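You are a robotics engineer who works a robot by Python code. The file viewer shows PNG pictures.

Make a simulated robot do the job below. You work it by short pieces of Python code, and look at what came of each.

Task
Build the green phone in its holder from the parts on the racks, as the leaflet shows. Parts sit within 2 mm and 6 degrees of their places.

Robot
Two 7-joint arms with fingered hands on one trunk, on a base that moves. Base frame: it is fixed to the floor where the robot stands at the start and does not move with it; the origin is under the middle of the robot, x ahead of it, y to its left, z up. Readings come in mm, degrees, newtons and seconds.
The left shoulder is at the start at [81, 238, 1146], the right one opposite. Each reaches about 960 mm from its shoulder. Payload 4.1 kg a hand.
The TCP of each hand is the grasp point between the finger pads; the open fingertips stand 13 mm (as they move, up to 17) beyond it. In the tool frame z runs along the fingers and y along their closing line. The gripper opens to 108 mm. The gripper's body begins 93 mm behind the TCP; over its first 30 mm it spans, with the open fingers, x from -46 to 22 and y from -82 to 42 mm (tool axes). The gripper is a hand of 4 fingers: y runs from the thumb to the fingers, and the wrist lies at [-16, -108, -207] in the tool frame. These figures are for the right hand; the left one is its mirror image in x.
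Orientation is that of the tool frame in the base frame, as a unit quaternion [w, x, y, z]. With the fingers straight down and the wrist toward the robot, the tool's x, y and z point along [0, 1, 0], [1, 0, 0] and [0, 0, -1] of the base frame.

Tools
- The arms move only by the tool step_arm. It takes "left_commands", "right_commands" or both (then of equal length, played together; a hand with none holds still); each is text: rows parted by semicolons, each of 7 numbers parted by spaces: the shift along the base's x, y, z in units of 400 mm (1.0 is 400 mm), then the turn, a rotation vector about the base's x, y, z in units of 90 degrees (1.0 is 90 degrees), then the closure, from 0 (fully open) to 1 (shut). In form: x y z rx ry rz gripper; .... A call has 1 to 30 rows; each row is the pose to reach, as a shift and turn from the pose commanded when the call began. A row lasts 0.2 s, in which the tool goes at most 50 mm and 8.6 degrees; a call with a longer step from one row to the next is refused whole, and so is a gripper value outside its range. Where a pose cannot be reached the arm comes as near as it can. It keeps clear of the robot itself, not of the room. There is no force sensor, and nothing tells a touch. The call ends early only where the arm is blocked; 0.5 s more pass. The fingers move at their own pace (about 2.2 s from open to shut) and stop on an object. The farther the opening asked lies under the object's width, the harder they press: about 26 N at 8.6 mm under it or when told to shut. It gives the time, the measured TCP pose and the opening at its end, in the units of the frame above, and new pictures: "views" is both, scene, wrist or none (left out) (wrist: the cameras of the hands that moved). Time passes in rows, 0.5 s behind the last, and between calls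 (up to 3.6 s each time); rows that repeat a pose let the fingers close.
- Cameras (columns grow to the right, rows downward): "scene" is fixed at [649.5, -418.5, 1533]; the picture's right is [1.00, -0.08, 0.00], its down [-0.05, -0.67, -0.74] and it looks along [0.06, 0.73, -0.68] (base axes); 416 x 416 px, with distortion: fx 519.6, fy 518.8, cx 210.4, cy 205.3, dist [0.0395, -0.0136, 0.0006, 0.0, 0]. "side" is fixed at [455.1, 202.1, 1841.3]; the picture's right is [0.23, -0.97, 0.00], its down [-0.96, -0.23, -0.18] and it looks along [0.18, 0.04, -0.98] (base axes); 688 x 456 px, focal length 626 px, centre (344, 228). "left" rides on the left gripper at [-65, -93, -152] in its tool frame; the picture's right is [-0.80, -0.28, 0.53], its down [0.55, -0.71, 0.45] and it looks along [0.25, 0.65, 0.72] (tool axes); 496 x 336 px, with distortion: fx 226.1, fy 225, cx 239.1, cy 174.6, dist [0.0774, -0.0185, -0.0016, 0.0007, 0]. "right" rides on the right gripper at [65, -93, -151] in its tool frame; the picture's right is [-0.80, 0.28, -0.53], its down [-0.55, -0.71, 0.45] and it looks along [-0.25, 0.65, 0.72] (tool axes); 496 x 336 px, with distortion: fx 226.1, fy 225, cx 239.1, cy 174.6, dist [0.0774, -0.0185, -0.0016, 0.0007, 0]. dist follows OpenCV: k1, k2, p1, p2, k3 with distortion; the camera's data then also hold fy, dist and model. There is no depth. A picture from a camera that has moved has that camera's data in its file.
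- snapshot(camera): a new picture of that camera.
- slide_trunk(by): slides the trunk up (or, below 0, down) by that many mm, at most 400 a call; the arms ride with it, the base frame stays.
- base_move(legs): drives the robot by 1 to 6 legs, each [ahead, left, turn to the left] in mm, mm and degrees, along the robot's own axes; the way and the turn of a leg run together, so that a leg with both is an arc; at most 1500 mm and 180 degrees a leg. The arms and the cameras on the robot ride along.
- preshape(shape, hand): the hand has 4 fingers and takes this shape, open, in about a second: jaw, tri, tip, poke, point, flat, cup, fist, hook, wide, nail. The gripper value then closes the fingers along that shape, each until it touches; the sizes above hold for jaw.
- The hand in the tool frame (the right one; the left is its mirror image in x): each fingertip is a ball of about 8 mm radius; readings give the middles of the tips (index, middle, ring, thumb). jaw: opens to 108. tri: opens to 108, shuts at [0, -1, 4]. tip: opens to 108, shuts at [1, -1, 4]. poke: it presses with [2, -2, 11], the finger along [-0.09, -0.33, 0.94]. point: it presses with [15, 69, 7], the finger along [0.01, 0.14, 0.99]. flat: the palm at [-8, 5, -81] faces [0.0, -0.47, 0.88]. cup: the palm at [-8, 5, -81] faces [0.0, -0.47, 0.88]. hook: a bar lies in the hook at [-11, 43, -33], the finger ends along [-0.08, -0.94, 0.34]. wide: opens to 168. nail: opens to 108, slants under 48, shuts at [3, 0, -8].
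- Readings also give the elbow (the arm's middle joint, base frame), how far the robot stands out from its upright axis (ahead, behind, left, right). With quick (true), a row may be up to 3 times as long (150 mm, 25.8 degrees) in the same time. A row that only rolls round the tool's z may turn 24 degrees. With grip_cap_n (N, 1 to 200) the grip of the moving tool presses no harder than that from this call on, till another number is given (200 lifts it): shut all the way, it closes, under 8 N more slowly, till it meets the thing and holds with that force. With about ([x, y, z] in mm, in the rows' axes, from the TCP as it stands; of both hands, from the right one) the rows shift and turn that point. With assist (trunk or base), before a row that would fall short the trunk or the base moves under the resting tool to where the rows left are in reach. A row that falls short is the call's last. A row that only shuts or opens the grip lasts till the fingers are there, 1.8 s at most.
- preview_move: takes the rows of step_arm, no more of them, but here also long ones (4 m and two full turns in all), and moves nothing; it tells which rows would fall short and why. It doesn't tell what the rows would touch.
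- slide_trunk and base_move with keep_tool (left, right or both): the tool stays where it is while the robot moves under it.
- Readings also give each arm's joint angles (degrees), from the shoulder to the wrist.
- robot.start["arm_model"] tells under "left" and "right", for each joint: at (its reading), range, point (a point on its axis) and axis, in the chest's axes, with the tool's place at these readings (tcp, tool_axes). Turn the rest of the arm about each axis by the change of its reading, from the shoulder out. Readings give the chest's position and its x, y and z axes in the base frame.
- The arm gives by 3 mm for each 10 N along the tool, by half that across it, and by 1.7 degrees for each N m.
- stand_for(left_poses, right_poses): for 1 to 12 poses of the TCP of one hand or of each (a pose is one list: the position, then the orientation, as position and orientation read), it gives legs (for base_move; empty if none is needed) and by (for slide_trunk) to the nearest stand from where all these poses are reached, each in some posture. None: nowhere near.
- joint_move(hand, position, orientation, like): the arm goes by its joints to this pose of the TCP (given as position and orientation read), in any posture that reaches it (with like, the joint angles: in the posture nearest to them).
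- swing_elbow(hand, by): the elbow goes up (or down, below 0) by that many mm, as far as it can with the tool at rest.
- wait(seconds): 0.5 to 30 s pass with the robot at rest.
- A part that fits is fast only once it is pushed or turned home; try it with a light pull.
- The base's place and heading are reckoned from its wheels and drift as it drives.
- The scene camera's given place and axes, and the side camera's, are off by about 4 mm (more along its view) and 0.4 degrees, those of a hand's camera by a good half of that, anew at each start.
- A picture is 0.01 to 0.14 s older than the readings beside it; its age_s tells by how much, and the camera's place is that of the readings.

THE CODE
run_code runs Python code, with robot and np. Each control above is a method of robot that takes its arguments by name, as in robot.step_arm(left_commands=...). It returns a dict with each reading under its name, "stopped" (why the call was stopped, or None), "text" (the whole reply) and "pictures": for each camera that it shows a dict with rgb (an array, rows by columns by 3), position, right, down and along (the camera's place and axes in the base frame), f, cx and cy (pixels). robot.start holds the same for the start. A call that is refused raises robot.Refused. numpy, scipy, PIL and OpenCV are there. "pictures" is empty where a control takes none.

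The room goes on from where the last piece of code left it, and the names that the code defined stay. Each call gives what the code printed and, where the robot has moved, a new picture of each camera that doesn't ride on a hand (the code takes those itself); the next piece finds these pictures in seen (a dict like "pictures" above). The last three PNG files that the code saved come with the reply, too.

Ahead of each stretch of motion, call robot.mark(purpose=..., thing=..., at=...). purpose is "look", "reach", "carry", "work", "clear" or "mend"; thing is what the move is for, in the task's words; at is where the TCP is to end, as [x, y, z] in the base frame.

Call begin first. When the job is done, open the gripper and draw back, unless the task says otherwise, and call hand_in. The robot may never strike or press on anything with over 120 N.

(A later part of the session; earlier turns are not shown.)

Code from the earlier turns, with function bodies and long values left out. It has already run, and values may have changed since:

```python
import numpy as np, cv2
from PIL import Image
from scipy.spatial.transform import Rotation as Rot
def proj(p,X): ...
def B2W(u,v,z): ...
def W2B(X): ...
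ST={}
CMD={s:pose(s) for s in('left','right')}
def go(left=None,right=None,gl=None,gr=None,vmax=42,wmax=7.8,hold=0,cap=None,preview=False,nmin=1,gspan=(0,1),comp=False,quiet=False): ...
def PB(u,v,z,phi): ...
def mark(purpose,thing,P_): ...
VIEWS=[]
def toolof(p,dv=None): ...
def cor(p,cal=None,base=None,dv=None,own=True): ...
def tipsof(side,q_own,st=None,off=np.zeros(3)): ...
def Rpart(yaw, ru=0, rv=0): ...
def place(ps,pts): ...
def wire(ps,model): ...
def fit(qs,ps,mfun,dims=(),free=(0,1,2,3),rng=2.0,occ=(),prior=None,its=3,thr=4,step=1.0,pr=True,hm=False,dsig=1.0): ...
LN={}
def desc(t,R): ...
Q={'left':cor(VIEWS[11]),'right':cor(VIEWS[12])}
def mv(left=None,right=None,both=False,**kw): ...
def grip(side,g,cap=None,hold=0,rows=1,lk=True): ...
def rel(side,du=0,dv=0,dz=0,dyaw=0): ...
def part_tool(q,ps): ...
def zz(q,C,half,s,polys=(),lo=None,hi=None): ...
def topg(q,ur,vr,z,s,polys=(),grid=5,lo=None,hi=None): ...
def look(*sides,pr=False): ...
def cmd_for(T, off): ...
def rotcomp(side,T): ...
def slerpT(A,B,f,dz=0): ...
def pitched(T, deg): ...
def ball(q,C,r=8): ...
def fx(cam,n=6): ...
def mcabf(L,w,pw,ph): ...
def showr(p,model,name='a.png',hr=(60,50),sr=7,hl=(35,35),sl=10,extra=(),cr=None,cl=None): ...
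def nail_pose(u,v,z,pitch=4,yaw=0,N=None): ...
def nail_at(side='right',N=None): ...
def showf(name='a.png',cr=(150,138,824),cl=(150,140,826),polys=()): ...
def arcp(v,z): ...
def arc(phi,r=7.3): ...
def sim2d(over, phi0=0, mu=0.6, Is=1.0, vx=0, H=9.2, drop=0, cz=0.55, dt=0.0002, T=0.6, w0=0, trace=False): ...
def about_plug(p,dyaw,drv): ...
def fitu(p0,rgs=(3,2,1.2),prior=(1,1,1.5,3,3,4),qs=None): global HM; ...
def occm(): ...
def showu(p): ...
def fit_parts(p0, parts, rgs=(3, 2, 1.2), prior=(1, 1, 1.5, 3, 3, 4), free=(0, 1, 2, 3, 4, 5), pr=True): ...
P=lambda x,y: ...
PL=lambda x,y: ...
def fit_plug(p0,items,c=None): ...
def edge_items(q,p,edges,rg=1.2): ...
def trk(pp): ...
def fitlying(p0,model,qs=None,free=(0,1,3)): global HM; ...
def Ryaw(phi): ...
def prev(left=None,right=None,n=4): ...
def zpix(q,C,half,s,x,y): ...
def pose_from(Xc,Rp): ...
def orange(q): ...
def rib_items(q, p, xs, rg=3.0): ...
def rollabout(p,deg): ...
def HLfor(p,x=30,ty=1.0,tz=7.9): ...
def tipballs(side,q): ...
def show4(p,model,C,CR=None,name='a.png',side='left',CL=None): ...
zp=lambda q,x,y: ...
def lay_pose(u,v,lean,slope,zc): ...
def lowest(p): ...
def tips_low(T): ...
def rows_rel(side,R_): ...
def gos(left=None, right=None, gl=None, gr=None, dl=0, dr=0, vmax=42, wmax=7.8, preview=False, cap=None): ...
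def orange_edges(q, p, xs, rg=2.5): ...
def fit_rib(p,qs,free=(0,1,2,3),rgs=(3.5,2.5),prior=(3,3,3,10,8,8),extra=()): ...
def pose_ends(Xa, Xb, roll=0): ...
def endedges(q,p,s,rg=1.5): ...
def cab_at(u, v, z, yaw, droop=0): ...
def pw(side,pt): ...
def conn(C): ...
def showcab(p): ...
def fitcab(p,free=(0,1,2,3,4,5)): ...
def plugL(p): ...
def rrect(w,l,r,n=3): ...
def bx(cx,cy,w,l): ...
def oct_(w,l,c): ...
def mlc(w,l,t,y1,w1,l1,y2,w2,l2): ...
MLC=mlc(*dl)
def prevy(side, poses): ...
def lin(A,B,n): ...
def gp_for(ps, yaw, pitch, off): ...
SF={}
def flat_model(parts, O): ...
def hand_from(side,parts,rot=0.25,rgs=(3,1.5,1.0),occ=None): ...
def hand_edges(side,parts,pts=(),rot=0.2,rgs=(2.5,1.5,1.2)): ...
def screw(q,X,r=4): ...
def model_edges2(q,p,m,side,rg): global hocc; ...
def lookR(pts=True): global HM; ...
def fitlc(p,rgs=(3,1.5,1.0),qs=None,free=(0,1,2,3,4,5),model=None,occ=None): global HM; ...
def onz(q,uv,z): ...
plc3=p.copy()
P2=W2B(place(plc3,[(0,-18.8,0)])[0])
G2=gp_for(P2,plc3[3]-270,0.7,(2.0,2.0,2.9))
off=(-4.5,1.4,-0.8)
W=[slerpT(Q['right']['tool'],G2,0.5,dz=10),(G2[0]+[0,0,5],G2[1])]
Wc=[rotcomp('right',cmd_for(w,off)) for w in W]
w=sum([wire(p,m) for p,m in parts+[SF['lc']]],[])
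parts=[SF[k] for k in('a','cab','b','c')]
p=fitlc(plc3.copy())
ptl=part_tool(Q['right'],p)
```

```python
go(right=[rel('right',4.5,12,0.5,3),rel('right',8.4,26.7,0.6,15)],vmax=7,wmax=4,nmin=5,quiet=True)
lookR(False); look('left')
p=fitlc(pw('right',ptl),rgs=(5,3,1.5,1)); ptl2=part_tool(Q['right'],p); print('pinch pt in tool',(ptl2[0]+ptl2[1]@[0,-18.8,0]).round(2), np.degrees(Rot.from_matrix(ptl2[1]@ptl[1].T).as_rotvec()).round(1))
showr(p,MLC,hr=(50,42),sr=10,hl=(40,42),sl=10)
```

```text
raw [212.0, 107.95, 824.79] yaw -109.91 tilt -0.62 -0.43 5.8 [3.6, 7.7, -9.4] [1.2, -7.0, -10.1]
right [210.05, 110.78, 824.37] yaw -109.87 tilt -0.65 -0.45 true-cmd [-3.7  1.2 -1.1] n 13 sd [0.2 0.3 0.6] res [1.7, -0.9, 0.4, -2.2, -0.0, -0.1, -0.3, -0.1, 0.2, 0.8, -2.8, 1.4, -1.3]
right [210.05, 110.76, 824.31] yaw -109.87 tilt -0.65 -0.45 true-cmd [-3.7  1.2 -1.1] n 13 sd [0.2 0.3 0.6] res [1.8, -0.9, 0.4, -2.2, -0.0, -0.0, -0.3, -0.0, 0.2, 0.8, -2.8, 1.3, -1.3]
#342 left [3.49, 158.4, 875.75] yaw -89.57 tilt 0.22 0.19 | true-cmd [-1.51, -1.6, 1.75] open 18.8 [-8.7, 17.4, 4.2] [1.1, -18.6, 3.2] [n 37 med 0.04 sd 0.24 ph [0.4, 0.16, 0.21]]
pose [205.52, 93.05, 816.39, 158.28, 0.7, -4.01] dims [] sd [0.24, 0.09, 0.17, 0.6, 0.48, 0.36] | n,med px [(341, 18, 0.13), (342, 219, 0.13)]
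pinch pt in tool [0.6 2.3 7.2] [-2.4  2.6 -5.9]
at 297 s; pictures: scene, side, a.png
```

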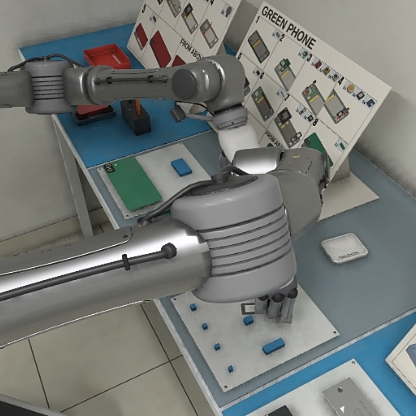

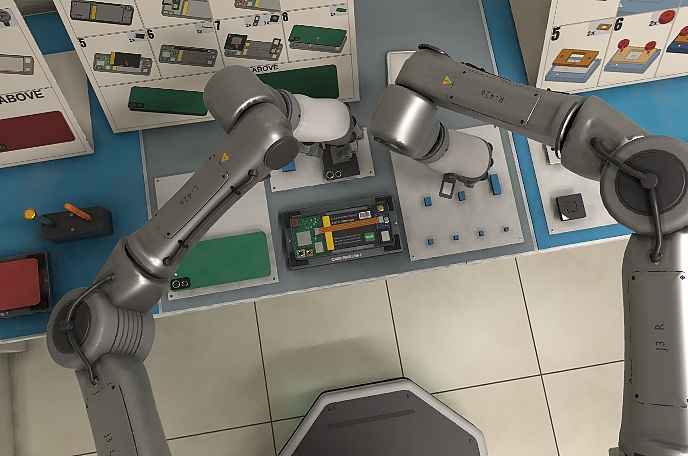

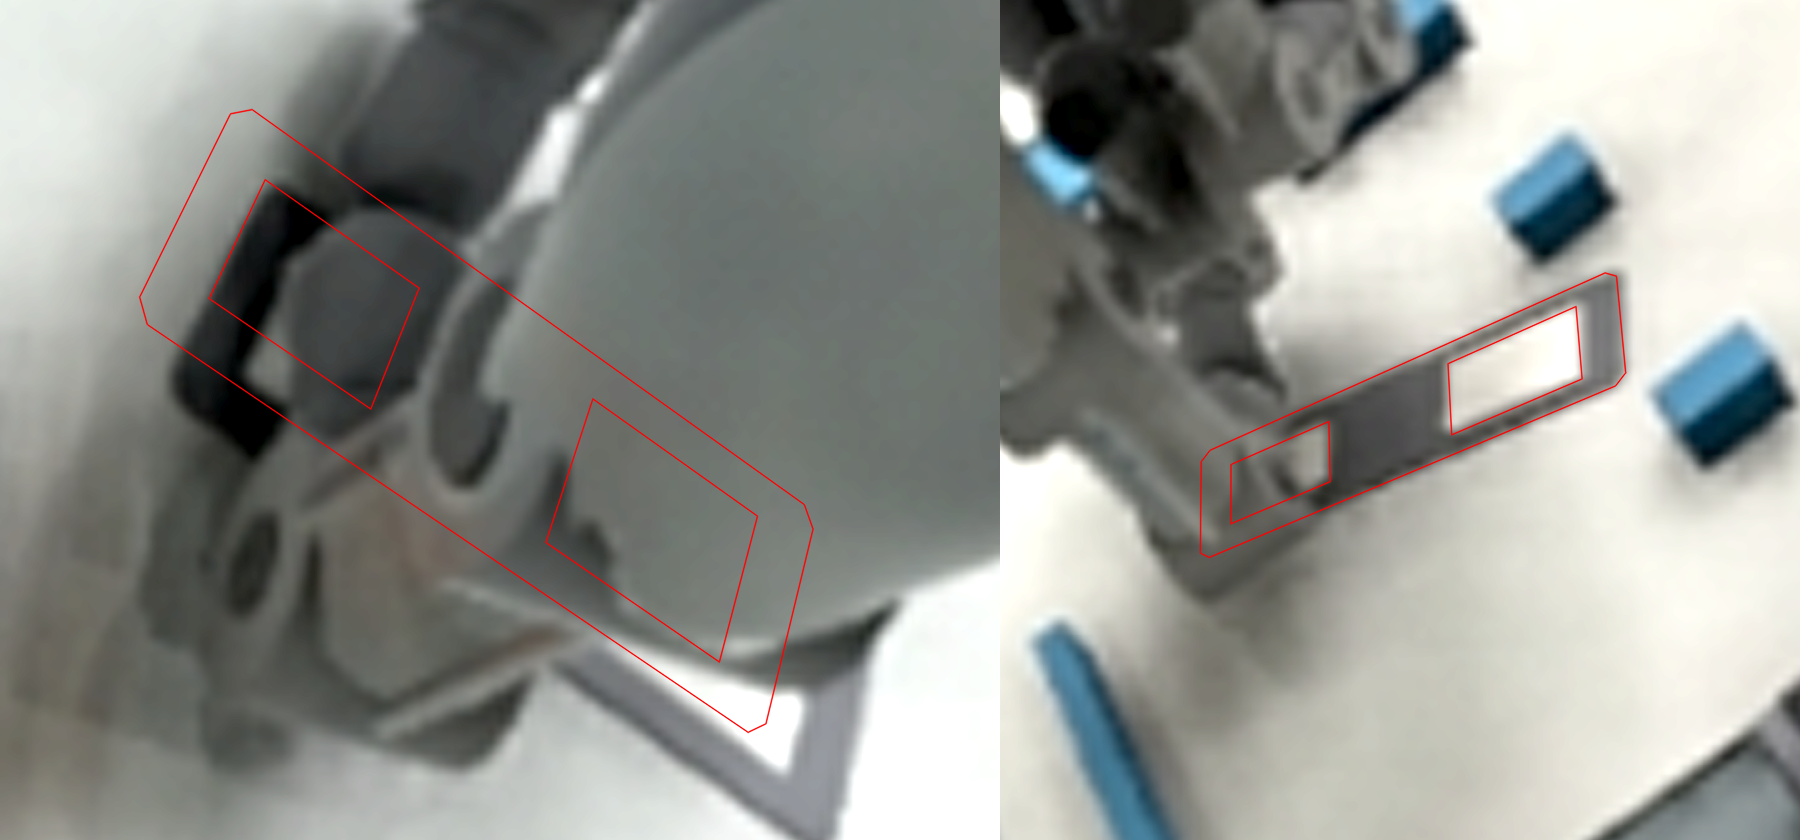

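```python
sd=fx('side',8); sc=fx('scene',8)
q=Q['left']; a=onz(q,proj(q,place(p,[(0,18.14,0)]))[0],823.0); b=onz(q,proj(q,place(p,[(0,-20.5,0)]))[0],823.0)
yaw=np.degrees(np.arctan2(a[1]-b[1],a[0]-b[0]))-90; c=a-(a-b)/np.linalg.norm(a-b)*18.14
p=np.r_[c,yaw%360,0,0]; p=fitlc(p,rgs=(3,2,1.2),qs=[Q['left'],sd,sc,Q['right']],free=(0,1,3)); plc4=p.copy()
tp=tipsof('right',Q['right'],off=np.array([0,1.5,3.7]))
Rp=Rpart(*p[3:6]); print('balls in cover frame',[(Rp.T@(x-B2W(*p[:3]))).round(1) for x in tp[[0,3]]])
print(LN['rF'].keys()); 
Image.fromarray(np.hstack([topg(cor(VIEWS[322]),(200,305),(140,240),821.8,8,grid=10),topg(sd,(200,305),(140,240),821.8,8,grid=10)])).save('b.png')
showr(p,MLC,hr=(50,42),sr=10,hl=(40,42),sl=10)
prevy('right',[(230,150,824.5,-100),(243,190,824.5,-90),(243,222,821,-90),(243,192,828,-90),(243,192,850,-90)]+lin((243,192,850,-90),(72,32,860,90.3),10))
```

```text
pose [196.31, 93.07, 823.0, 155.89, 0.0, 0.0] dims [] sd [0.05, 0.04, 0.15] | n,med px [(342, 212, 0.13), (None, 171, 0.13), (None, 160, 0.13), (341, 70, 0.13)]
balls in cover frame [array([-14.1, -26.1,   7.1]), array([  0.3, -22.6,   7.6])]
dict_keys(['axis', 'x', 'x0', 'rng', 'face', 'kind', 'grp', 't0', 't1', 'seg', 'obs', 'sz'])
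every row is in reach
right fingertips at the last pose, as now bent (base frame): [[649.0, 194.0, 869.0], [665.0, 188.0, 922.0], [683.0, 192.0, 929.0], [656.0, 181.0, 870.0]]
at 297 s; pictures: scene, side, b.png, a.png
```

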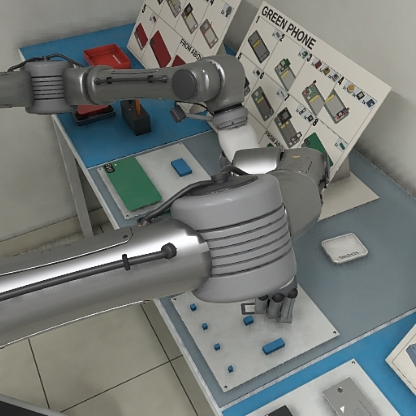

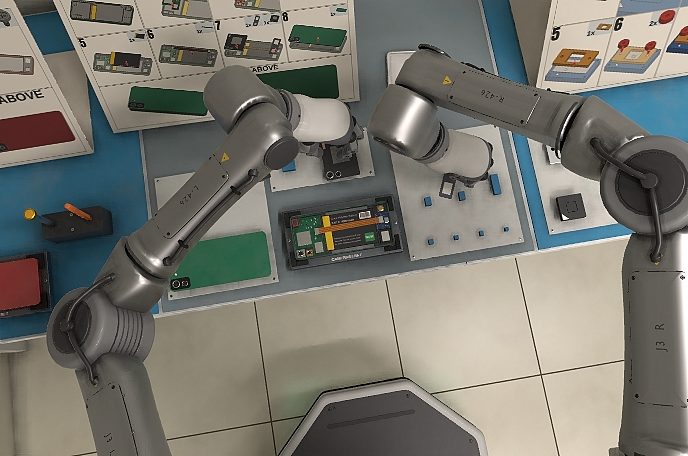

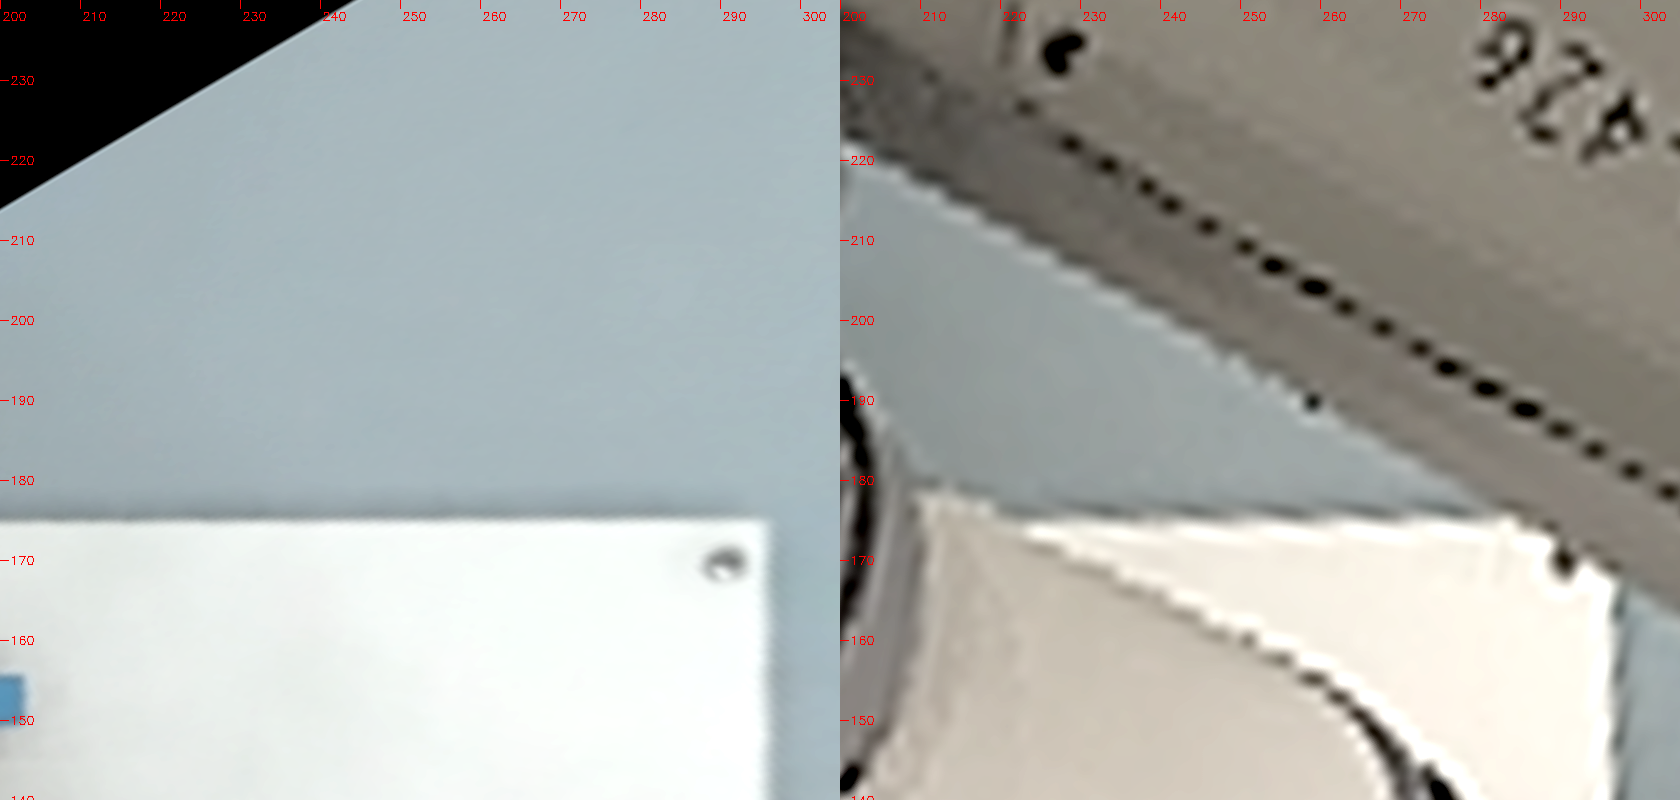

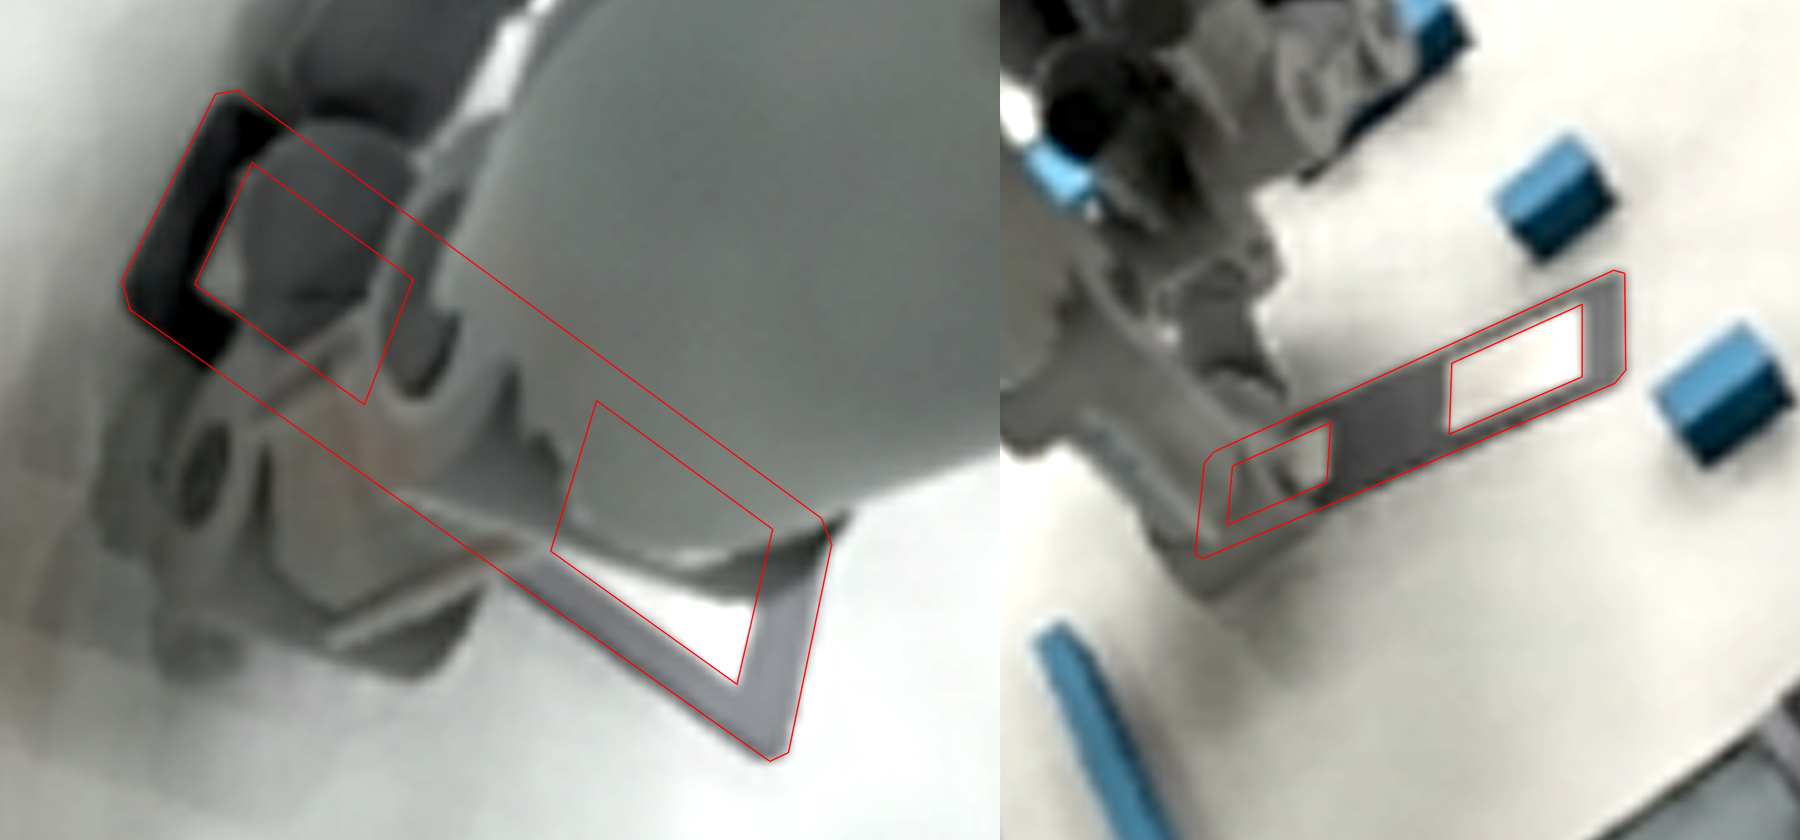

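```python
import inspect
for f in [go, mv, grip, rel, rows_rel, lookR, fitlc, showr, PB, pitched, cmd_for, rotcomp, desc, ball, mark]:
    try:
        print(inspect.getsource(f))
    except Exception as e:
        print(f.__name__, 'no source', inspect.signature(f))
```

```text
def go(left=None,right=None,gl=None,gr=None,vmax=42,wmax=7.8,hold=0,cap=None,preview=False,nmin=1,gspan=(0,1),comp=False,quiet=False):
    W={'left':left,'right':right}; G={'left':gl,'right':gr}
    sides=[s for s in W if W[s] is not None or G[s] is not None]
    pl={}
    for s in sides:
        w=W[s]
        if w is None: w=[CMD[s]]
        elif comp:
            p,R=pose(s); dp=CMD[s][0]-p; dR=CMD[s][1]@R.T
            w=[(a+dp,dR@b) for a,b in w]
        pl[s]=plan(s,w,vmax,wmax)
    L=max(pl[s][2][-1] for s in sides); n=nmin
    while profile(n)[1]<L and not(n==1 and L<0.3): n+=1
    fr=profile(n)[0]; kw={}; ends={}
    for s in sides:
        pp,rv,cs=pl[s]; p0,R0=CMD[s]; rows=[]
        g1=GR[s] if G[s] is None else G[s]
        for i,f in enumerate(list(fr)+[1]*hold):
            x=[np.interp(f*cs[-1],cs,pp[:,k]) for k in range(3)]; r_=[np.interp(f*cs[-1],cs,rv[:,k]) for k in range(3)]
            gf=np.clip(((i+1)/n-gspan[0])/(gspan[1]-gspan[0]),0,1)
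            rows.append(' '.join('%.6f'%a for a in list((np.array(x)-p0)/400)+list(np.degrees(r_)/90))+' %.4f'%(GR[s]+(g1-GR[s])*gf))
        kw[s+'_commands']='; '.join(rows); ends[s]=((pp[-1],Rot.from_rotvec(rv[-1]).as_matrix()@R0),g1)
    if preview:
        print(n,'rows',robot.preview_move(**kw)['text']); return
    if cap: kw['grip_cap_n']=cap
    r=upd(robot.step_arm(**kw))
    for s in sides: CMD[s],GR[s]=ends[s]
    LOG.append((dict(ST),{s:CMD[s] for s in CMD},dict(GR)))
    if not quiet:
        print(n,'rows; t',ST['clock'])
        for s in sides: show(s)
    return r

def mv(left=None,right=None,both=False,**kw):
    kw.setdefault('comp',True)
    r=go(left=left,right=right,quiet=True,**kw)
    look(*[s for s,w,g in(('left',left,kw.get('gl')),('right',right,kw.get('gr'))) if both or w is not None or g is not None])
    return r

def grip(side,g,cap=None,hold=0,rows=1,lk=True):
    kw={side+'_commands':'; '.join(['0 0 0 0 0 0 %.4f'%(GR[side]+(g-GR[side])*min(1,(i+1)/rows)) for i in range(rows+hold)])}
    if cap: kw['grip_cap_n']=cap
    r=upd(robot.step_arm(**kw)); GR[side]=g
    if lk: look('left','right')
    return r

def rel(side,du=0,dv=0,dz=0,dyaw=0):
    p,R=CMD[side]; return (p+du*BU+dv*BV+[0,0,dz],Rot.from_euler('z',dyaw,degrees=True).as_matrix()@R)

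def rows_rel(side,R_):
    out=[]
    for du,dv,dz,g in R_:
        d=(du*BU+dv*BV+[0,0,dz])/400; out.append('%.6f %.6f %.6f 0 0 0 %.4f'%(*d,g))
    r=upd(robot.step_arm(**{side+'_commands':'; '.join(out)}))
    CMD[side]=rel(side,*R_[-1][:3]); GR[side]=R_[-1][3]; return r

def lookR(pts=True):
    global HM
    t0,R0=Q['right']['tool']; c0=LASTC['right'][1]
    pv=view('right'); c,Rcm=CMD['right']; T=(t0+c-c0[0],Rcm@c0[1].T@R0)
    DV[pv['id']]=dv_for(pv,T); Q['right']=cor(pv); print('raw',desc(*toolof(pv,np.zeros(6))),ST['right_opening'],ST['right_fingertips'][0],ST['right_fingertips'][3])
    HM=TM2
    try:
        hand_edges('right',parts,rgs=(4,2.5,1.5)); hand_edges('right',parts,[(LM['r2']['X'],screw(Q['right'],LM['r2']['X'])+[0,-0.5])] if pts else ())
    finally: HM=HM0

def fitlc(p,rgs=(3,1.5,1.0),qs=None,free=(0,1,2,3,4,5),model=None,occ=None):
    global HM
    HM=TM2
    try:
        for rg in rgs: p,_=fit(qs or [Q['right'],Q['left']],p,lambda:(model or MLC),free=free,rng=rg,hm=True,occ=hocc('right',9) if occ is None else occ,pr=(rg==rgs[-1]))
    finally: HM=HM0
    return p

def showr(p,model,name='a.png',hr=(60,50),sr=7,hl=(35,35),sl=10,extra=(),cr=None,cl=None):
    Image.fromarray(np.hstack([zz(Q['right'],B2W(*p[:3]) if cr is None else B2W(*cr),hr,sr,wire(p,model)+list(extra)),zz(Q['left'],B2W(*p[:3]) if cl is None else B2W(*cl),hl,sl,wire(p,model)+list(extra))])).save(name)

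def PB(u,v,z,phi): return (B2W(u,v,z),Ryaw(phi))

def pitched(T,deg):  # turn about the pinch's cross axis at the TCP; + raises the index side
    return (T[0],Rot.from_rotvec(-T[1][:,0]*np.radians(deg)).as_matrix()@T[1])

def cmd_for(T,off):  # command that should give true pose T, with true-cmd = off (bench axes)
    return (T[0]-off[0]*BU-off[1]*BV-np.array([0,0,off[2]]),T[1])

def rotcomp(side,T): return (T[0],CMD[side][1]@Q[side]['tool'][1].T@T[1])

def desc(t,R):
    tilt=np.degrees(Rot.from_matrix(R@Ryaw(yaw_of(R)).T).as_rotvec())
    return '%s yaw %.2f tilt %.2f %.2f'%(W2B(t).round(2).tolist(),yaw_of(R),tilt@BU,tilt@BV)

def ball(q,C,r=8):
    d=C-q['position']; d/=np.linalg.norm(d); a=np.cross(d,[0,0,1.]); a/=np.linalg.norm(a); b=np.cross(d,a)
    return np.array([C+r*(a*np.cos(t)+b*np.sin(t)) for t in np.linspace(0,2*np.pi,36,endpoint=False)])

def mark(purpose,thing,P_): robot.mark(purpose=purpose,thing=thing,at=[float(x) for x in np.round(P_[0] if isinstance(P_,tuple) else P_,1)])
at 297 s; pictures: none, as the robot has not moved
```

```python
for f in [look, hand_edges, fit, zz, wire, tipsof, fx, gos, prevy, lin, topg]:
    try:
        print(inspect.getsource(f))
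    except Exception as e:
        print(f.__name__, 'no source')
print(plc4, MLC if not callable(MLC) else '', [ (np.round(p,1)) for p,m in parts])
print(desc(*Q['right']['tool']), desc(*CMD['right']))
showr(plc4,MLC,hr=(110,80),sr=4,hl=(60,50),sl=6)
```

```text
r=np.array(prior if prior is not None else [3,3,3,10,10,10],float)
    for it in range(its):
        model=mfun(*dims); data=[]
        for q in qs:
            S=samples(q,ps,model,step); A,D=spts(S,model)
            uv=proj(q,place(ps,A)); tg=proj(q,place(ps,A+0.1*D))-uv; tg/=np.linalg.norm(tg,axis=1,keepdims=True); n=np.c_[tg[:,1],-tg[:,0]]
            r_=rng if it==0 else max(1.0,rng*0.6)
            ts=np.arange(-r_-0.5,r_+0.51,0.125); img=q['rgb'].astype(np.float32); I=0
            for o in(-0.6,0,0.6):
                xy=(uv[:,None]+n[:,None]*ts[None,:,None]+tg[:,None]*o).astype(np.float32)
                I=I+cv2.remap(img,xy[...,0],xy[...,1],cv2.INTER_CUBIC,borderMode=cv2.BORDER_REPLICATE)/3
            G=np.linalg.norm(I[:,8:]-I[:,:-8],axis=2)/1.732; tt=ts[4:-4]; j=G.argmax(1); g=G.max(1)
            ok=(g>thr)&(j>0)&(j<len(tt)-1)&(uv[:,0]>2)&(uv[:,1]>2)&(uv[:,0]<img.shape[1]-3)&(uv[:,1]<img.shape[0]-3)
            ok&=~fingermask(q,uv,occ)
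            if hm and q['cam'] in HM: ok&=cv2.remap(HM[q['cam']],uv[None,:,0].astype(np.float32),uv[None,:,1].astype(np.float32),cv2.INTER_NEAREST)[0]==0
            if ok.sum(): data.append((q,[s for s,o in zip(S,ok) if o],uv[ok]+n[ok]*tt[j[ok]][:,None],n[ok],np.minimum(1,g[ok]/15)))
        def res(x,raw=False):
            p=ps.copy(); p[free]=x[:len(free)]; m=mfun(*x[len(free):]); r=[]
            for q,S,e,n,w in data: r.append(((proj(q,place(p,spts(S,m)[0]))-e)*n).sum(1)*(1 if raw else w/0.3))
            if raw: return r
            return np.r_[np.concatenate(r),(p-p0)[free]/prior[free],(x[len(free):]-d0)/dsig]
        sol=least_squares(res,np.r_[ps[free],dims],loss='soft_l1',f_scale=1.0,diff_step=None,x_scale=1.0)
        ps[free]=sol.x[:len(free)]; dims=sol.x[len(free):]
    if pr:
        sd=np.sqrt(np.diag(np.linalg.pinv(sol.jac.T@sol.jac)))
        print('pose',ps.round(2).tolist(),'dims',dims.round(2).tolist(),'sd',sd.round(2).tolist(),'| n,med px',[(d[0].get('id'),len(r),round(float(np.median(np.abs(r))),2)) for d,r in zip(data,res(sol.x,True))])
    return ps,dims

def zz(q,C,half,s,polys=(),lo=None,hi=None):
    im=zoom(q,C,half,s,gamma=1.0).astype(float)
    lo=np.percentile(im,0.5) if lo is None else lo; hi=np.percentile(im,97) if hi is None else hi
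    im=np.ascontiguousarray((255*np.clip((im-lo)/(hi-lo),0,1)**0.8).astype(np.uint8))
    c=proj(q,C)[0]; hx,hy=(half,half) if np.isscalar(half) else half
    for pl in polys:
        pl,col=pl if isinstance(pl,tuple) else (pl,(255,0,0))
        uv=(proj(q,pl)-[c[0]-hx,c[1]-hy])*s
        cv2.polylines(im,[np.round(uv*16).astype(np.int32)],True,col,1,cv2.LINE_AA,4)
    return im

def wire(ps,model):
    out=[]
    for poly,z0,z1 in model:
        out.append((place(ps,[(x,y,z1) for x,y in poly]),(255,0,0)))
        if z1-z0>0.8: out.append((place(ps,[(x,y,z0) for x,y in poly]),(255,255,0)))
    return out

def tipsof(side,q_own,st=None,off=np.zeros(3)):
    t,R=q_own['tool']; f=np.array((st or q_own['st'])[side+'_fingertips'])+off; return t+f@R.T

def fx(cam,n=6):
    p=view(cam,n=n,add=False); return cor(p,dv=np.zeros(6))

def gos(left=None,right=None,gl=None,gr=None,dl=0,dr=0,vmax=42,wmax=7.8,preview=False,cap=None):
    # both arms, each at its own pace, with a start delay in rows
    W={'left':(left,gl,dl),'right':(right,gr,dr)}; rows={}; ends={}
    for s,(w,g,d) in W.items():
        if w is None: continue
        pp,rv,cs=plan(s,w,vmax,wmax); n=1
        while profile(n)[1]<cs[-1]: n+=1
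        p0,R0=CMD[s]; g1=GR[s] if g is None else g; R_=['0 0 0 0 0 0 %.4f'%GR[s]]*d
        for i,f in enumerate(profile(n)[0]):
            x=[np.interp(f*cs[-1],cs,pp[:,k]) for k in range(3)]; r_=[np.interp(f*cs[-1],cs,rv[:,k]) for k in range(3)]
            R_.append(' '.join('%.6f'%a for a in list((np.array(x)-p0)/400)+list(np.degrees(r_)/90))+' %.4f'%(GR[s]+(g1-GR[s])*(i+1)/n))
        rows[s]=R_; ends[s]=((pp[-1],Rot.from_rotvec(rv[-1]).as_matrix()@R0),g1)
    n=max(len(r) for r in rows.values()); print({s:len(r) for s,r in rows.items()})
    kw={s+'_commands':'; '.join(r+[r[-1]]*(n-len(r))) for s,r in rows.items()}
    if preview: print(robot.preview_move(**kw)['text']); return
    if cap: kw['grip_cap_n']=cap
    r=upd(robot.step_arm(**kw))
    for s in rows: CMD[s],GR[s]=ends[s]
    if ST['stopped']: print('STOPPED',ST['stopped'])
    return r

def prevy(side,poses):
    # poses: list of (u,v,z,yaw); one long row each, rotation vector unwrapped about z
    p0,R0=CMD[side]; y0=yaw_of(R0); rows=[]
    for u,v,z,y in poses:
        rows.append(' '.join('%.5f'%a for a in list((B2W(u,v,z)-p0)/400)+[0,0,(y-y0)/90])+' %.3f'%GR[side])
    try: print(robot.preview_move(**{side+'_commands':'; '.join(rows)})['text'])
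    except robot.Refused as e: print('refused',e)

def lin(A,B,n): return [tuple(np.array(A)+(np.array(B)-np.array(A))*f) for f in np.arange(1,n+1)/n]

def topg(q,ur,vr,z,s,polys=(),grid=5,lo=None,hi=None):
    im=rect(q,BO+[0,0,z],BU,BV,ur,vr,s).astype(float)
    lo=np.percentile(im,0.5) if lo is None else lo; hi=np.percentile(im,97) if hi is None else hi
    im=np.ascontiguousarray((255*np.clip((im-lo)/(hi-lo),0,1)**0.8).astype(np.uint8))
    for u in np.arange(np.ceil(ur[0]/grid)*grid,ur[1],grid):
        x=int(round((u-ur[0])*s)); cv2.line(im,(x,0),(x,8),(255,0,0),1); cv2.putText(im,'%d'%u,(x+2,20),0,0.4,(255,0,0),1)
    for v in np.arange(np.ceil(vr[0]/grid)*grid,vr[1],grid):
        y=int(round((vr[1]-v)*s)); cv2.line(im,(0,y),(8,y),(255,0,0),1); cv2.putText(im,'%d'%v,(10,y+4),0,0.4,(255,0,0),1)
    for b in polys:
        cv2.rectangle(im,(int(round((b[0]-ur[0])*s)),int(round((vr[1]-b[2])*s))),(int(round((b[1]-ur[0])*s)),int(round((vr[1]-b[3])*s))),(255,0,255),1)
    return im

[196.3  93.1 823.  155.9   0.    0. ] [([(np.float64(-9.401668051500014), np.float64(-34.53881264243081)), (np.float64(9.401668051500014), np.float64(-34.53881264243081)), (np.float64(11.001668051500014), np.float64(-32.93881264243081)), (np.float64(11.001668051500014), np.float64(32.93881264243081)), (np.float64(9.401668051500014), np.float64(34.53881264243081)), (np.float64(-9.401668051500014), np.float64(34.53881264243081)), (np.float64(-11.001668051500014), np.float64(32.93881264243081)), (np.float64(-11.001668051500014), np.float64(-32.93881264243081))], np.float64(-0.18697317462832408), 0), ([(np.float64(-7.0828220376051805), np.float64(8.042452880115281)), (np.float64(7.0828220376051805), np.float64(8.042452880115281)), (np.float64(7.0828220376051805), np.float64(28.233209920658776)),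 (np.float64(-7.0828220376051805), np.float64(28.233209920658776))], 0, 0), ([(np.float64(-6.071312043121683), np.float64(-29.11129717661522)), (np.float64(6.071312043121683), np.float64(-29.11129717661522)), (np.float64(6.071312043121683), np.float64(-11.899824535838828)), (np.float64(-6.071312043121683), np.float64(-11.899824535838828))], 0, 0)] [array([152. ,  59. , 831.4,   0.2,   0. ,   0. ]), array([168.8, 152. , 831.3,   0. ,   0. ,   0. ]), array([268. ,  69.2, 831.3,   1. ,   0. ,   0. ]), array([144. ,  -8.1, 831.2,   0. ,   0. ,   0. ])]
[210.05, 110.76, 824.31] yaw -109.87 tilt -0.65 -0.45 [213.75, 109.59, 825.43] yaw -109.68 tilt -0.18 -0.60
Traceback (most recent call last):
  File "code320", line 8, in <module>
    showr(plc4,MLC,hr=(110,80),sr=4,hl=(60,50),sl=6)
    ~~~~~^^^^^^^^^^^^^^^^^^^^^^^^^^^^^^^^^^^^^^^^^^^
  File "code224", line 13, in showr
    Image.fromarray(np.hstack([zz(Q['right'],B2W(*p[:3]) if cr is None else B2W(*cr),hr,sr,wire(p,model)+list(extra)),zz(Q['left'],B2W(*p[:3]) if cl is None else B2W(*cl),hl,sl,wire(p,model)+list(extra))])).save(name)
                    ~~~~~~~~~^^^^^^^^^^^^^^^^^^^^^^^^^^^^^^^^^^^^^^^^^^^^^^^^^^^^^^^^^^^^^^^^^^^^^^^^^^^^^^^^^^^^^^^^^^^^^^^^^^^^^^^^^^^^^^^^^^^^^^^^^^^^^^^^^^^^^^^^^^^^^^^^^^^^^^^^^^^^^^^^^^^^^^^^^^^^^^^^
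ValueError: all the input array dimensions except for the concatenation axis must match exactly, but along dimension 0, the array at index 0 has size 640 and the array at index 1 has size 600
at 297 s; pictures: none, as the robot has not moved
```

```python
showr(plc4,MLC,hr=(110,75),sr=4,hl=(60,50),sl=6)
sd=fx('side'); sc=fx('scene')
Image.fromarray(topg(sd,(90,310),(-40,240),822,3.2,grid=20)).save('b.png')
Image.fromarray(np.hstack([cv2.resize(Q['right']['rgb'],None,fx=2,fy=2,interpolation=cv2.INTER_CUBIC),cv2.resize(Q['left']['rgb'],None,fx=2,fy=2,interpolation=cv2.INTER_CUBIC)])).save('c.png')
```

```text
at 297 s; pictures: a.png, b.png, c.png
```

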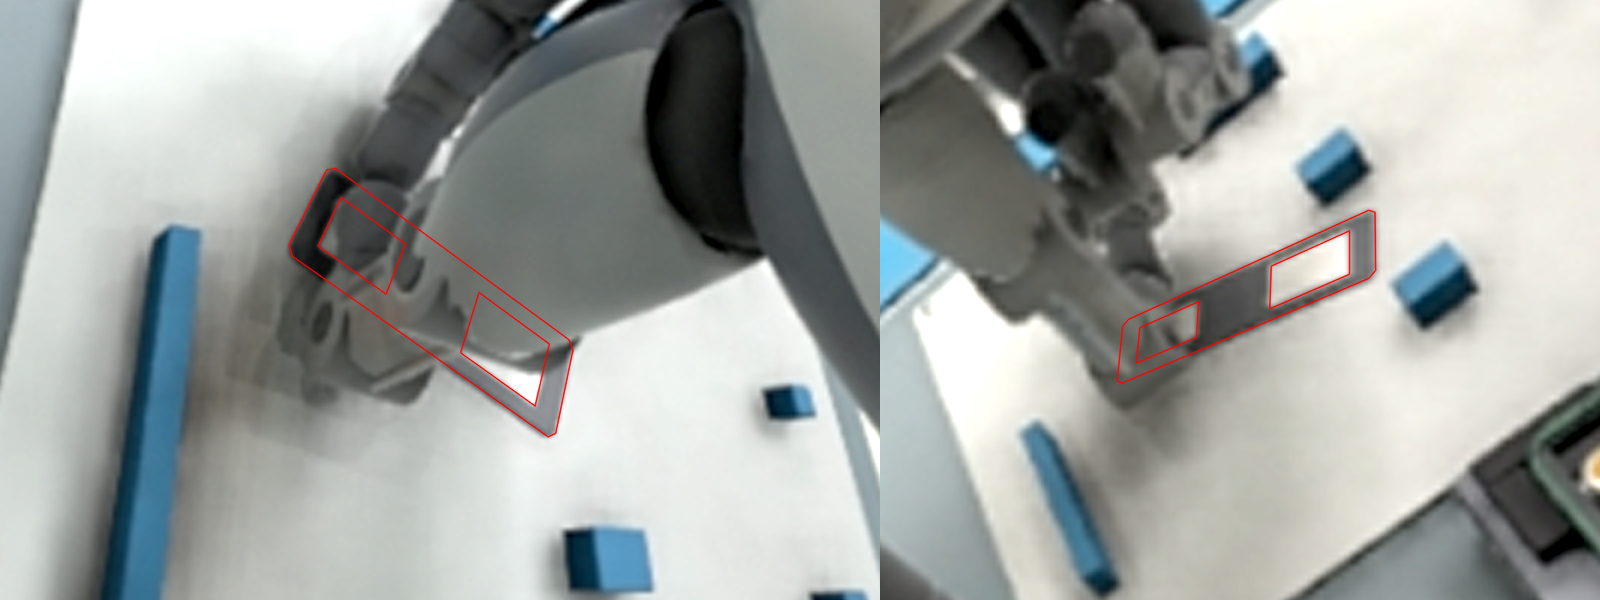

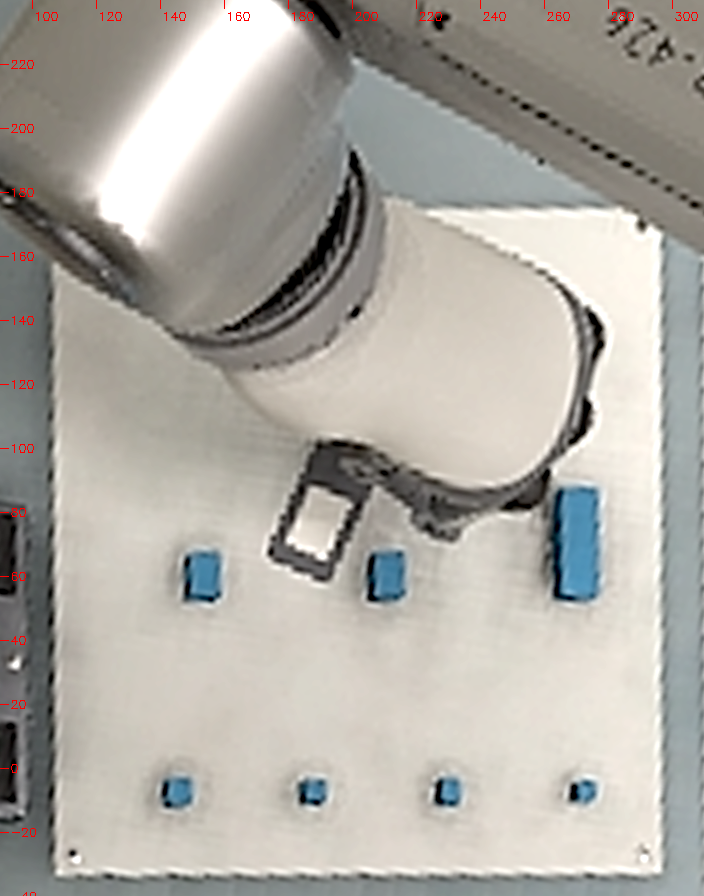

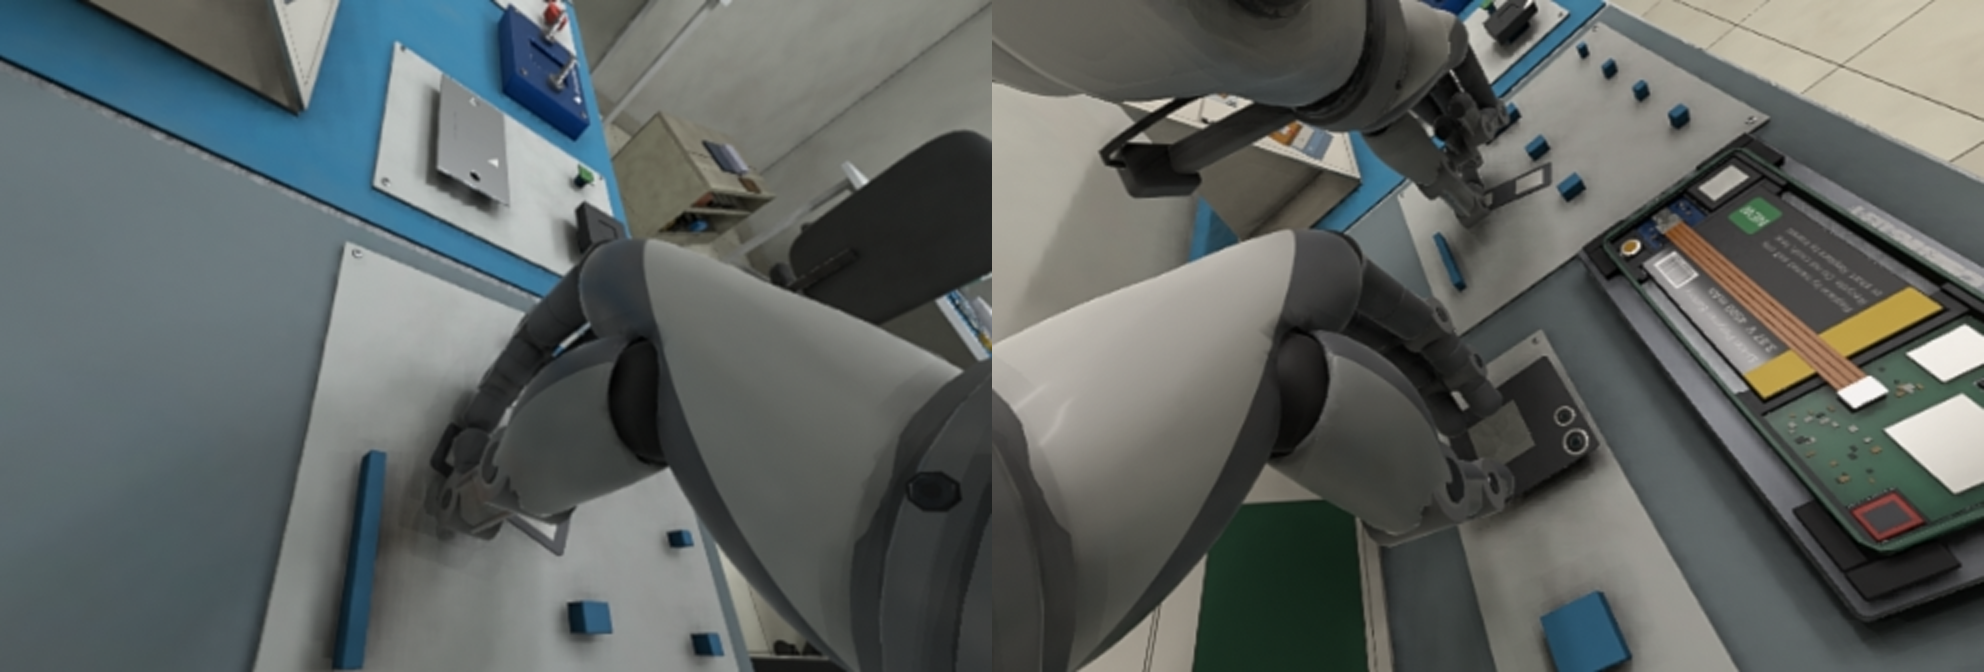

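```python
print(ST['right_fingertips'], ST['right_opening'])
mark('mend','lower cover: slide it to the edge of the rack plate',PB(246,212,822,-90))
r=go(right=[rel('right',7.5,16.5,0,3)],vmax=7,nmin=3,quiet=True)
print(ST['stopped'])
look('left'); lookR(False)
pg=plc4.copy(); pg[:2]+=[7.5,16.5]
showr(plc4,MLC,hr=(110,75),sr=4,hl=(60,50),sl=6,extra=[(a,(0,255,0)) for a,c in wire(pg,MLC)])
```

```text
[[3.6, 7.7, -9.4], [-9.5, -3.3, -62.1], [-26.9, -6.1, -69.0], [1.2, -7.0, -10.1]] 5.8
None
#343 left [3.51, 158.32, 875.61] yaw -89.56 tilt 0.18 0.18 | true-cmd [-1.49, -1.68, 1.61] open 18.8 [-8.7, 17.4, 4.2] [1.1, -18.6, 3.2] [n 36 med 0.05 sd 0.24 ph [0.4, 0.2, 0.23]]
raw [219.69, 125.33, 825.8] yaw -106.63 tilt -0.43 -0.75 0.1 [3.9, 6.7, -8.3] [3.2, -4.9, -8.9]
right [217.25, 126.74, 825.57] yaw -106.71 tilt -0.40 -0.77 true-cmd [-4.   0.7  0.1] n 5 sd [0.2 0.5 0.7] res [-0.2, 0.2, 0.2, 0.2, 0.1]
right [217.27, 126.67, 825.49] yaw -106.71 tilt -0.39 -0.77 true-cmd [-4.   0.6  0.1] n 5 sd [0.2 0.5 0.7] res [-0.2, 0.2, 0.3, 0.2, 0.2]
at 299 s; pictures: scene, side, a.png
```

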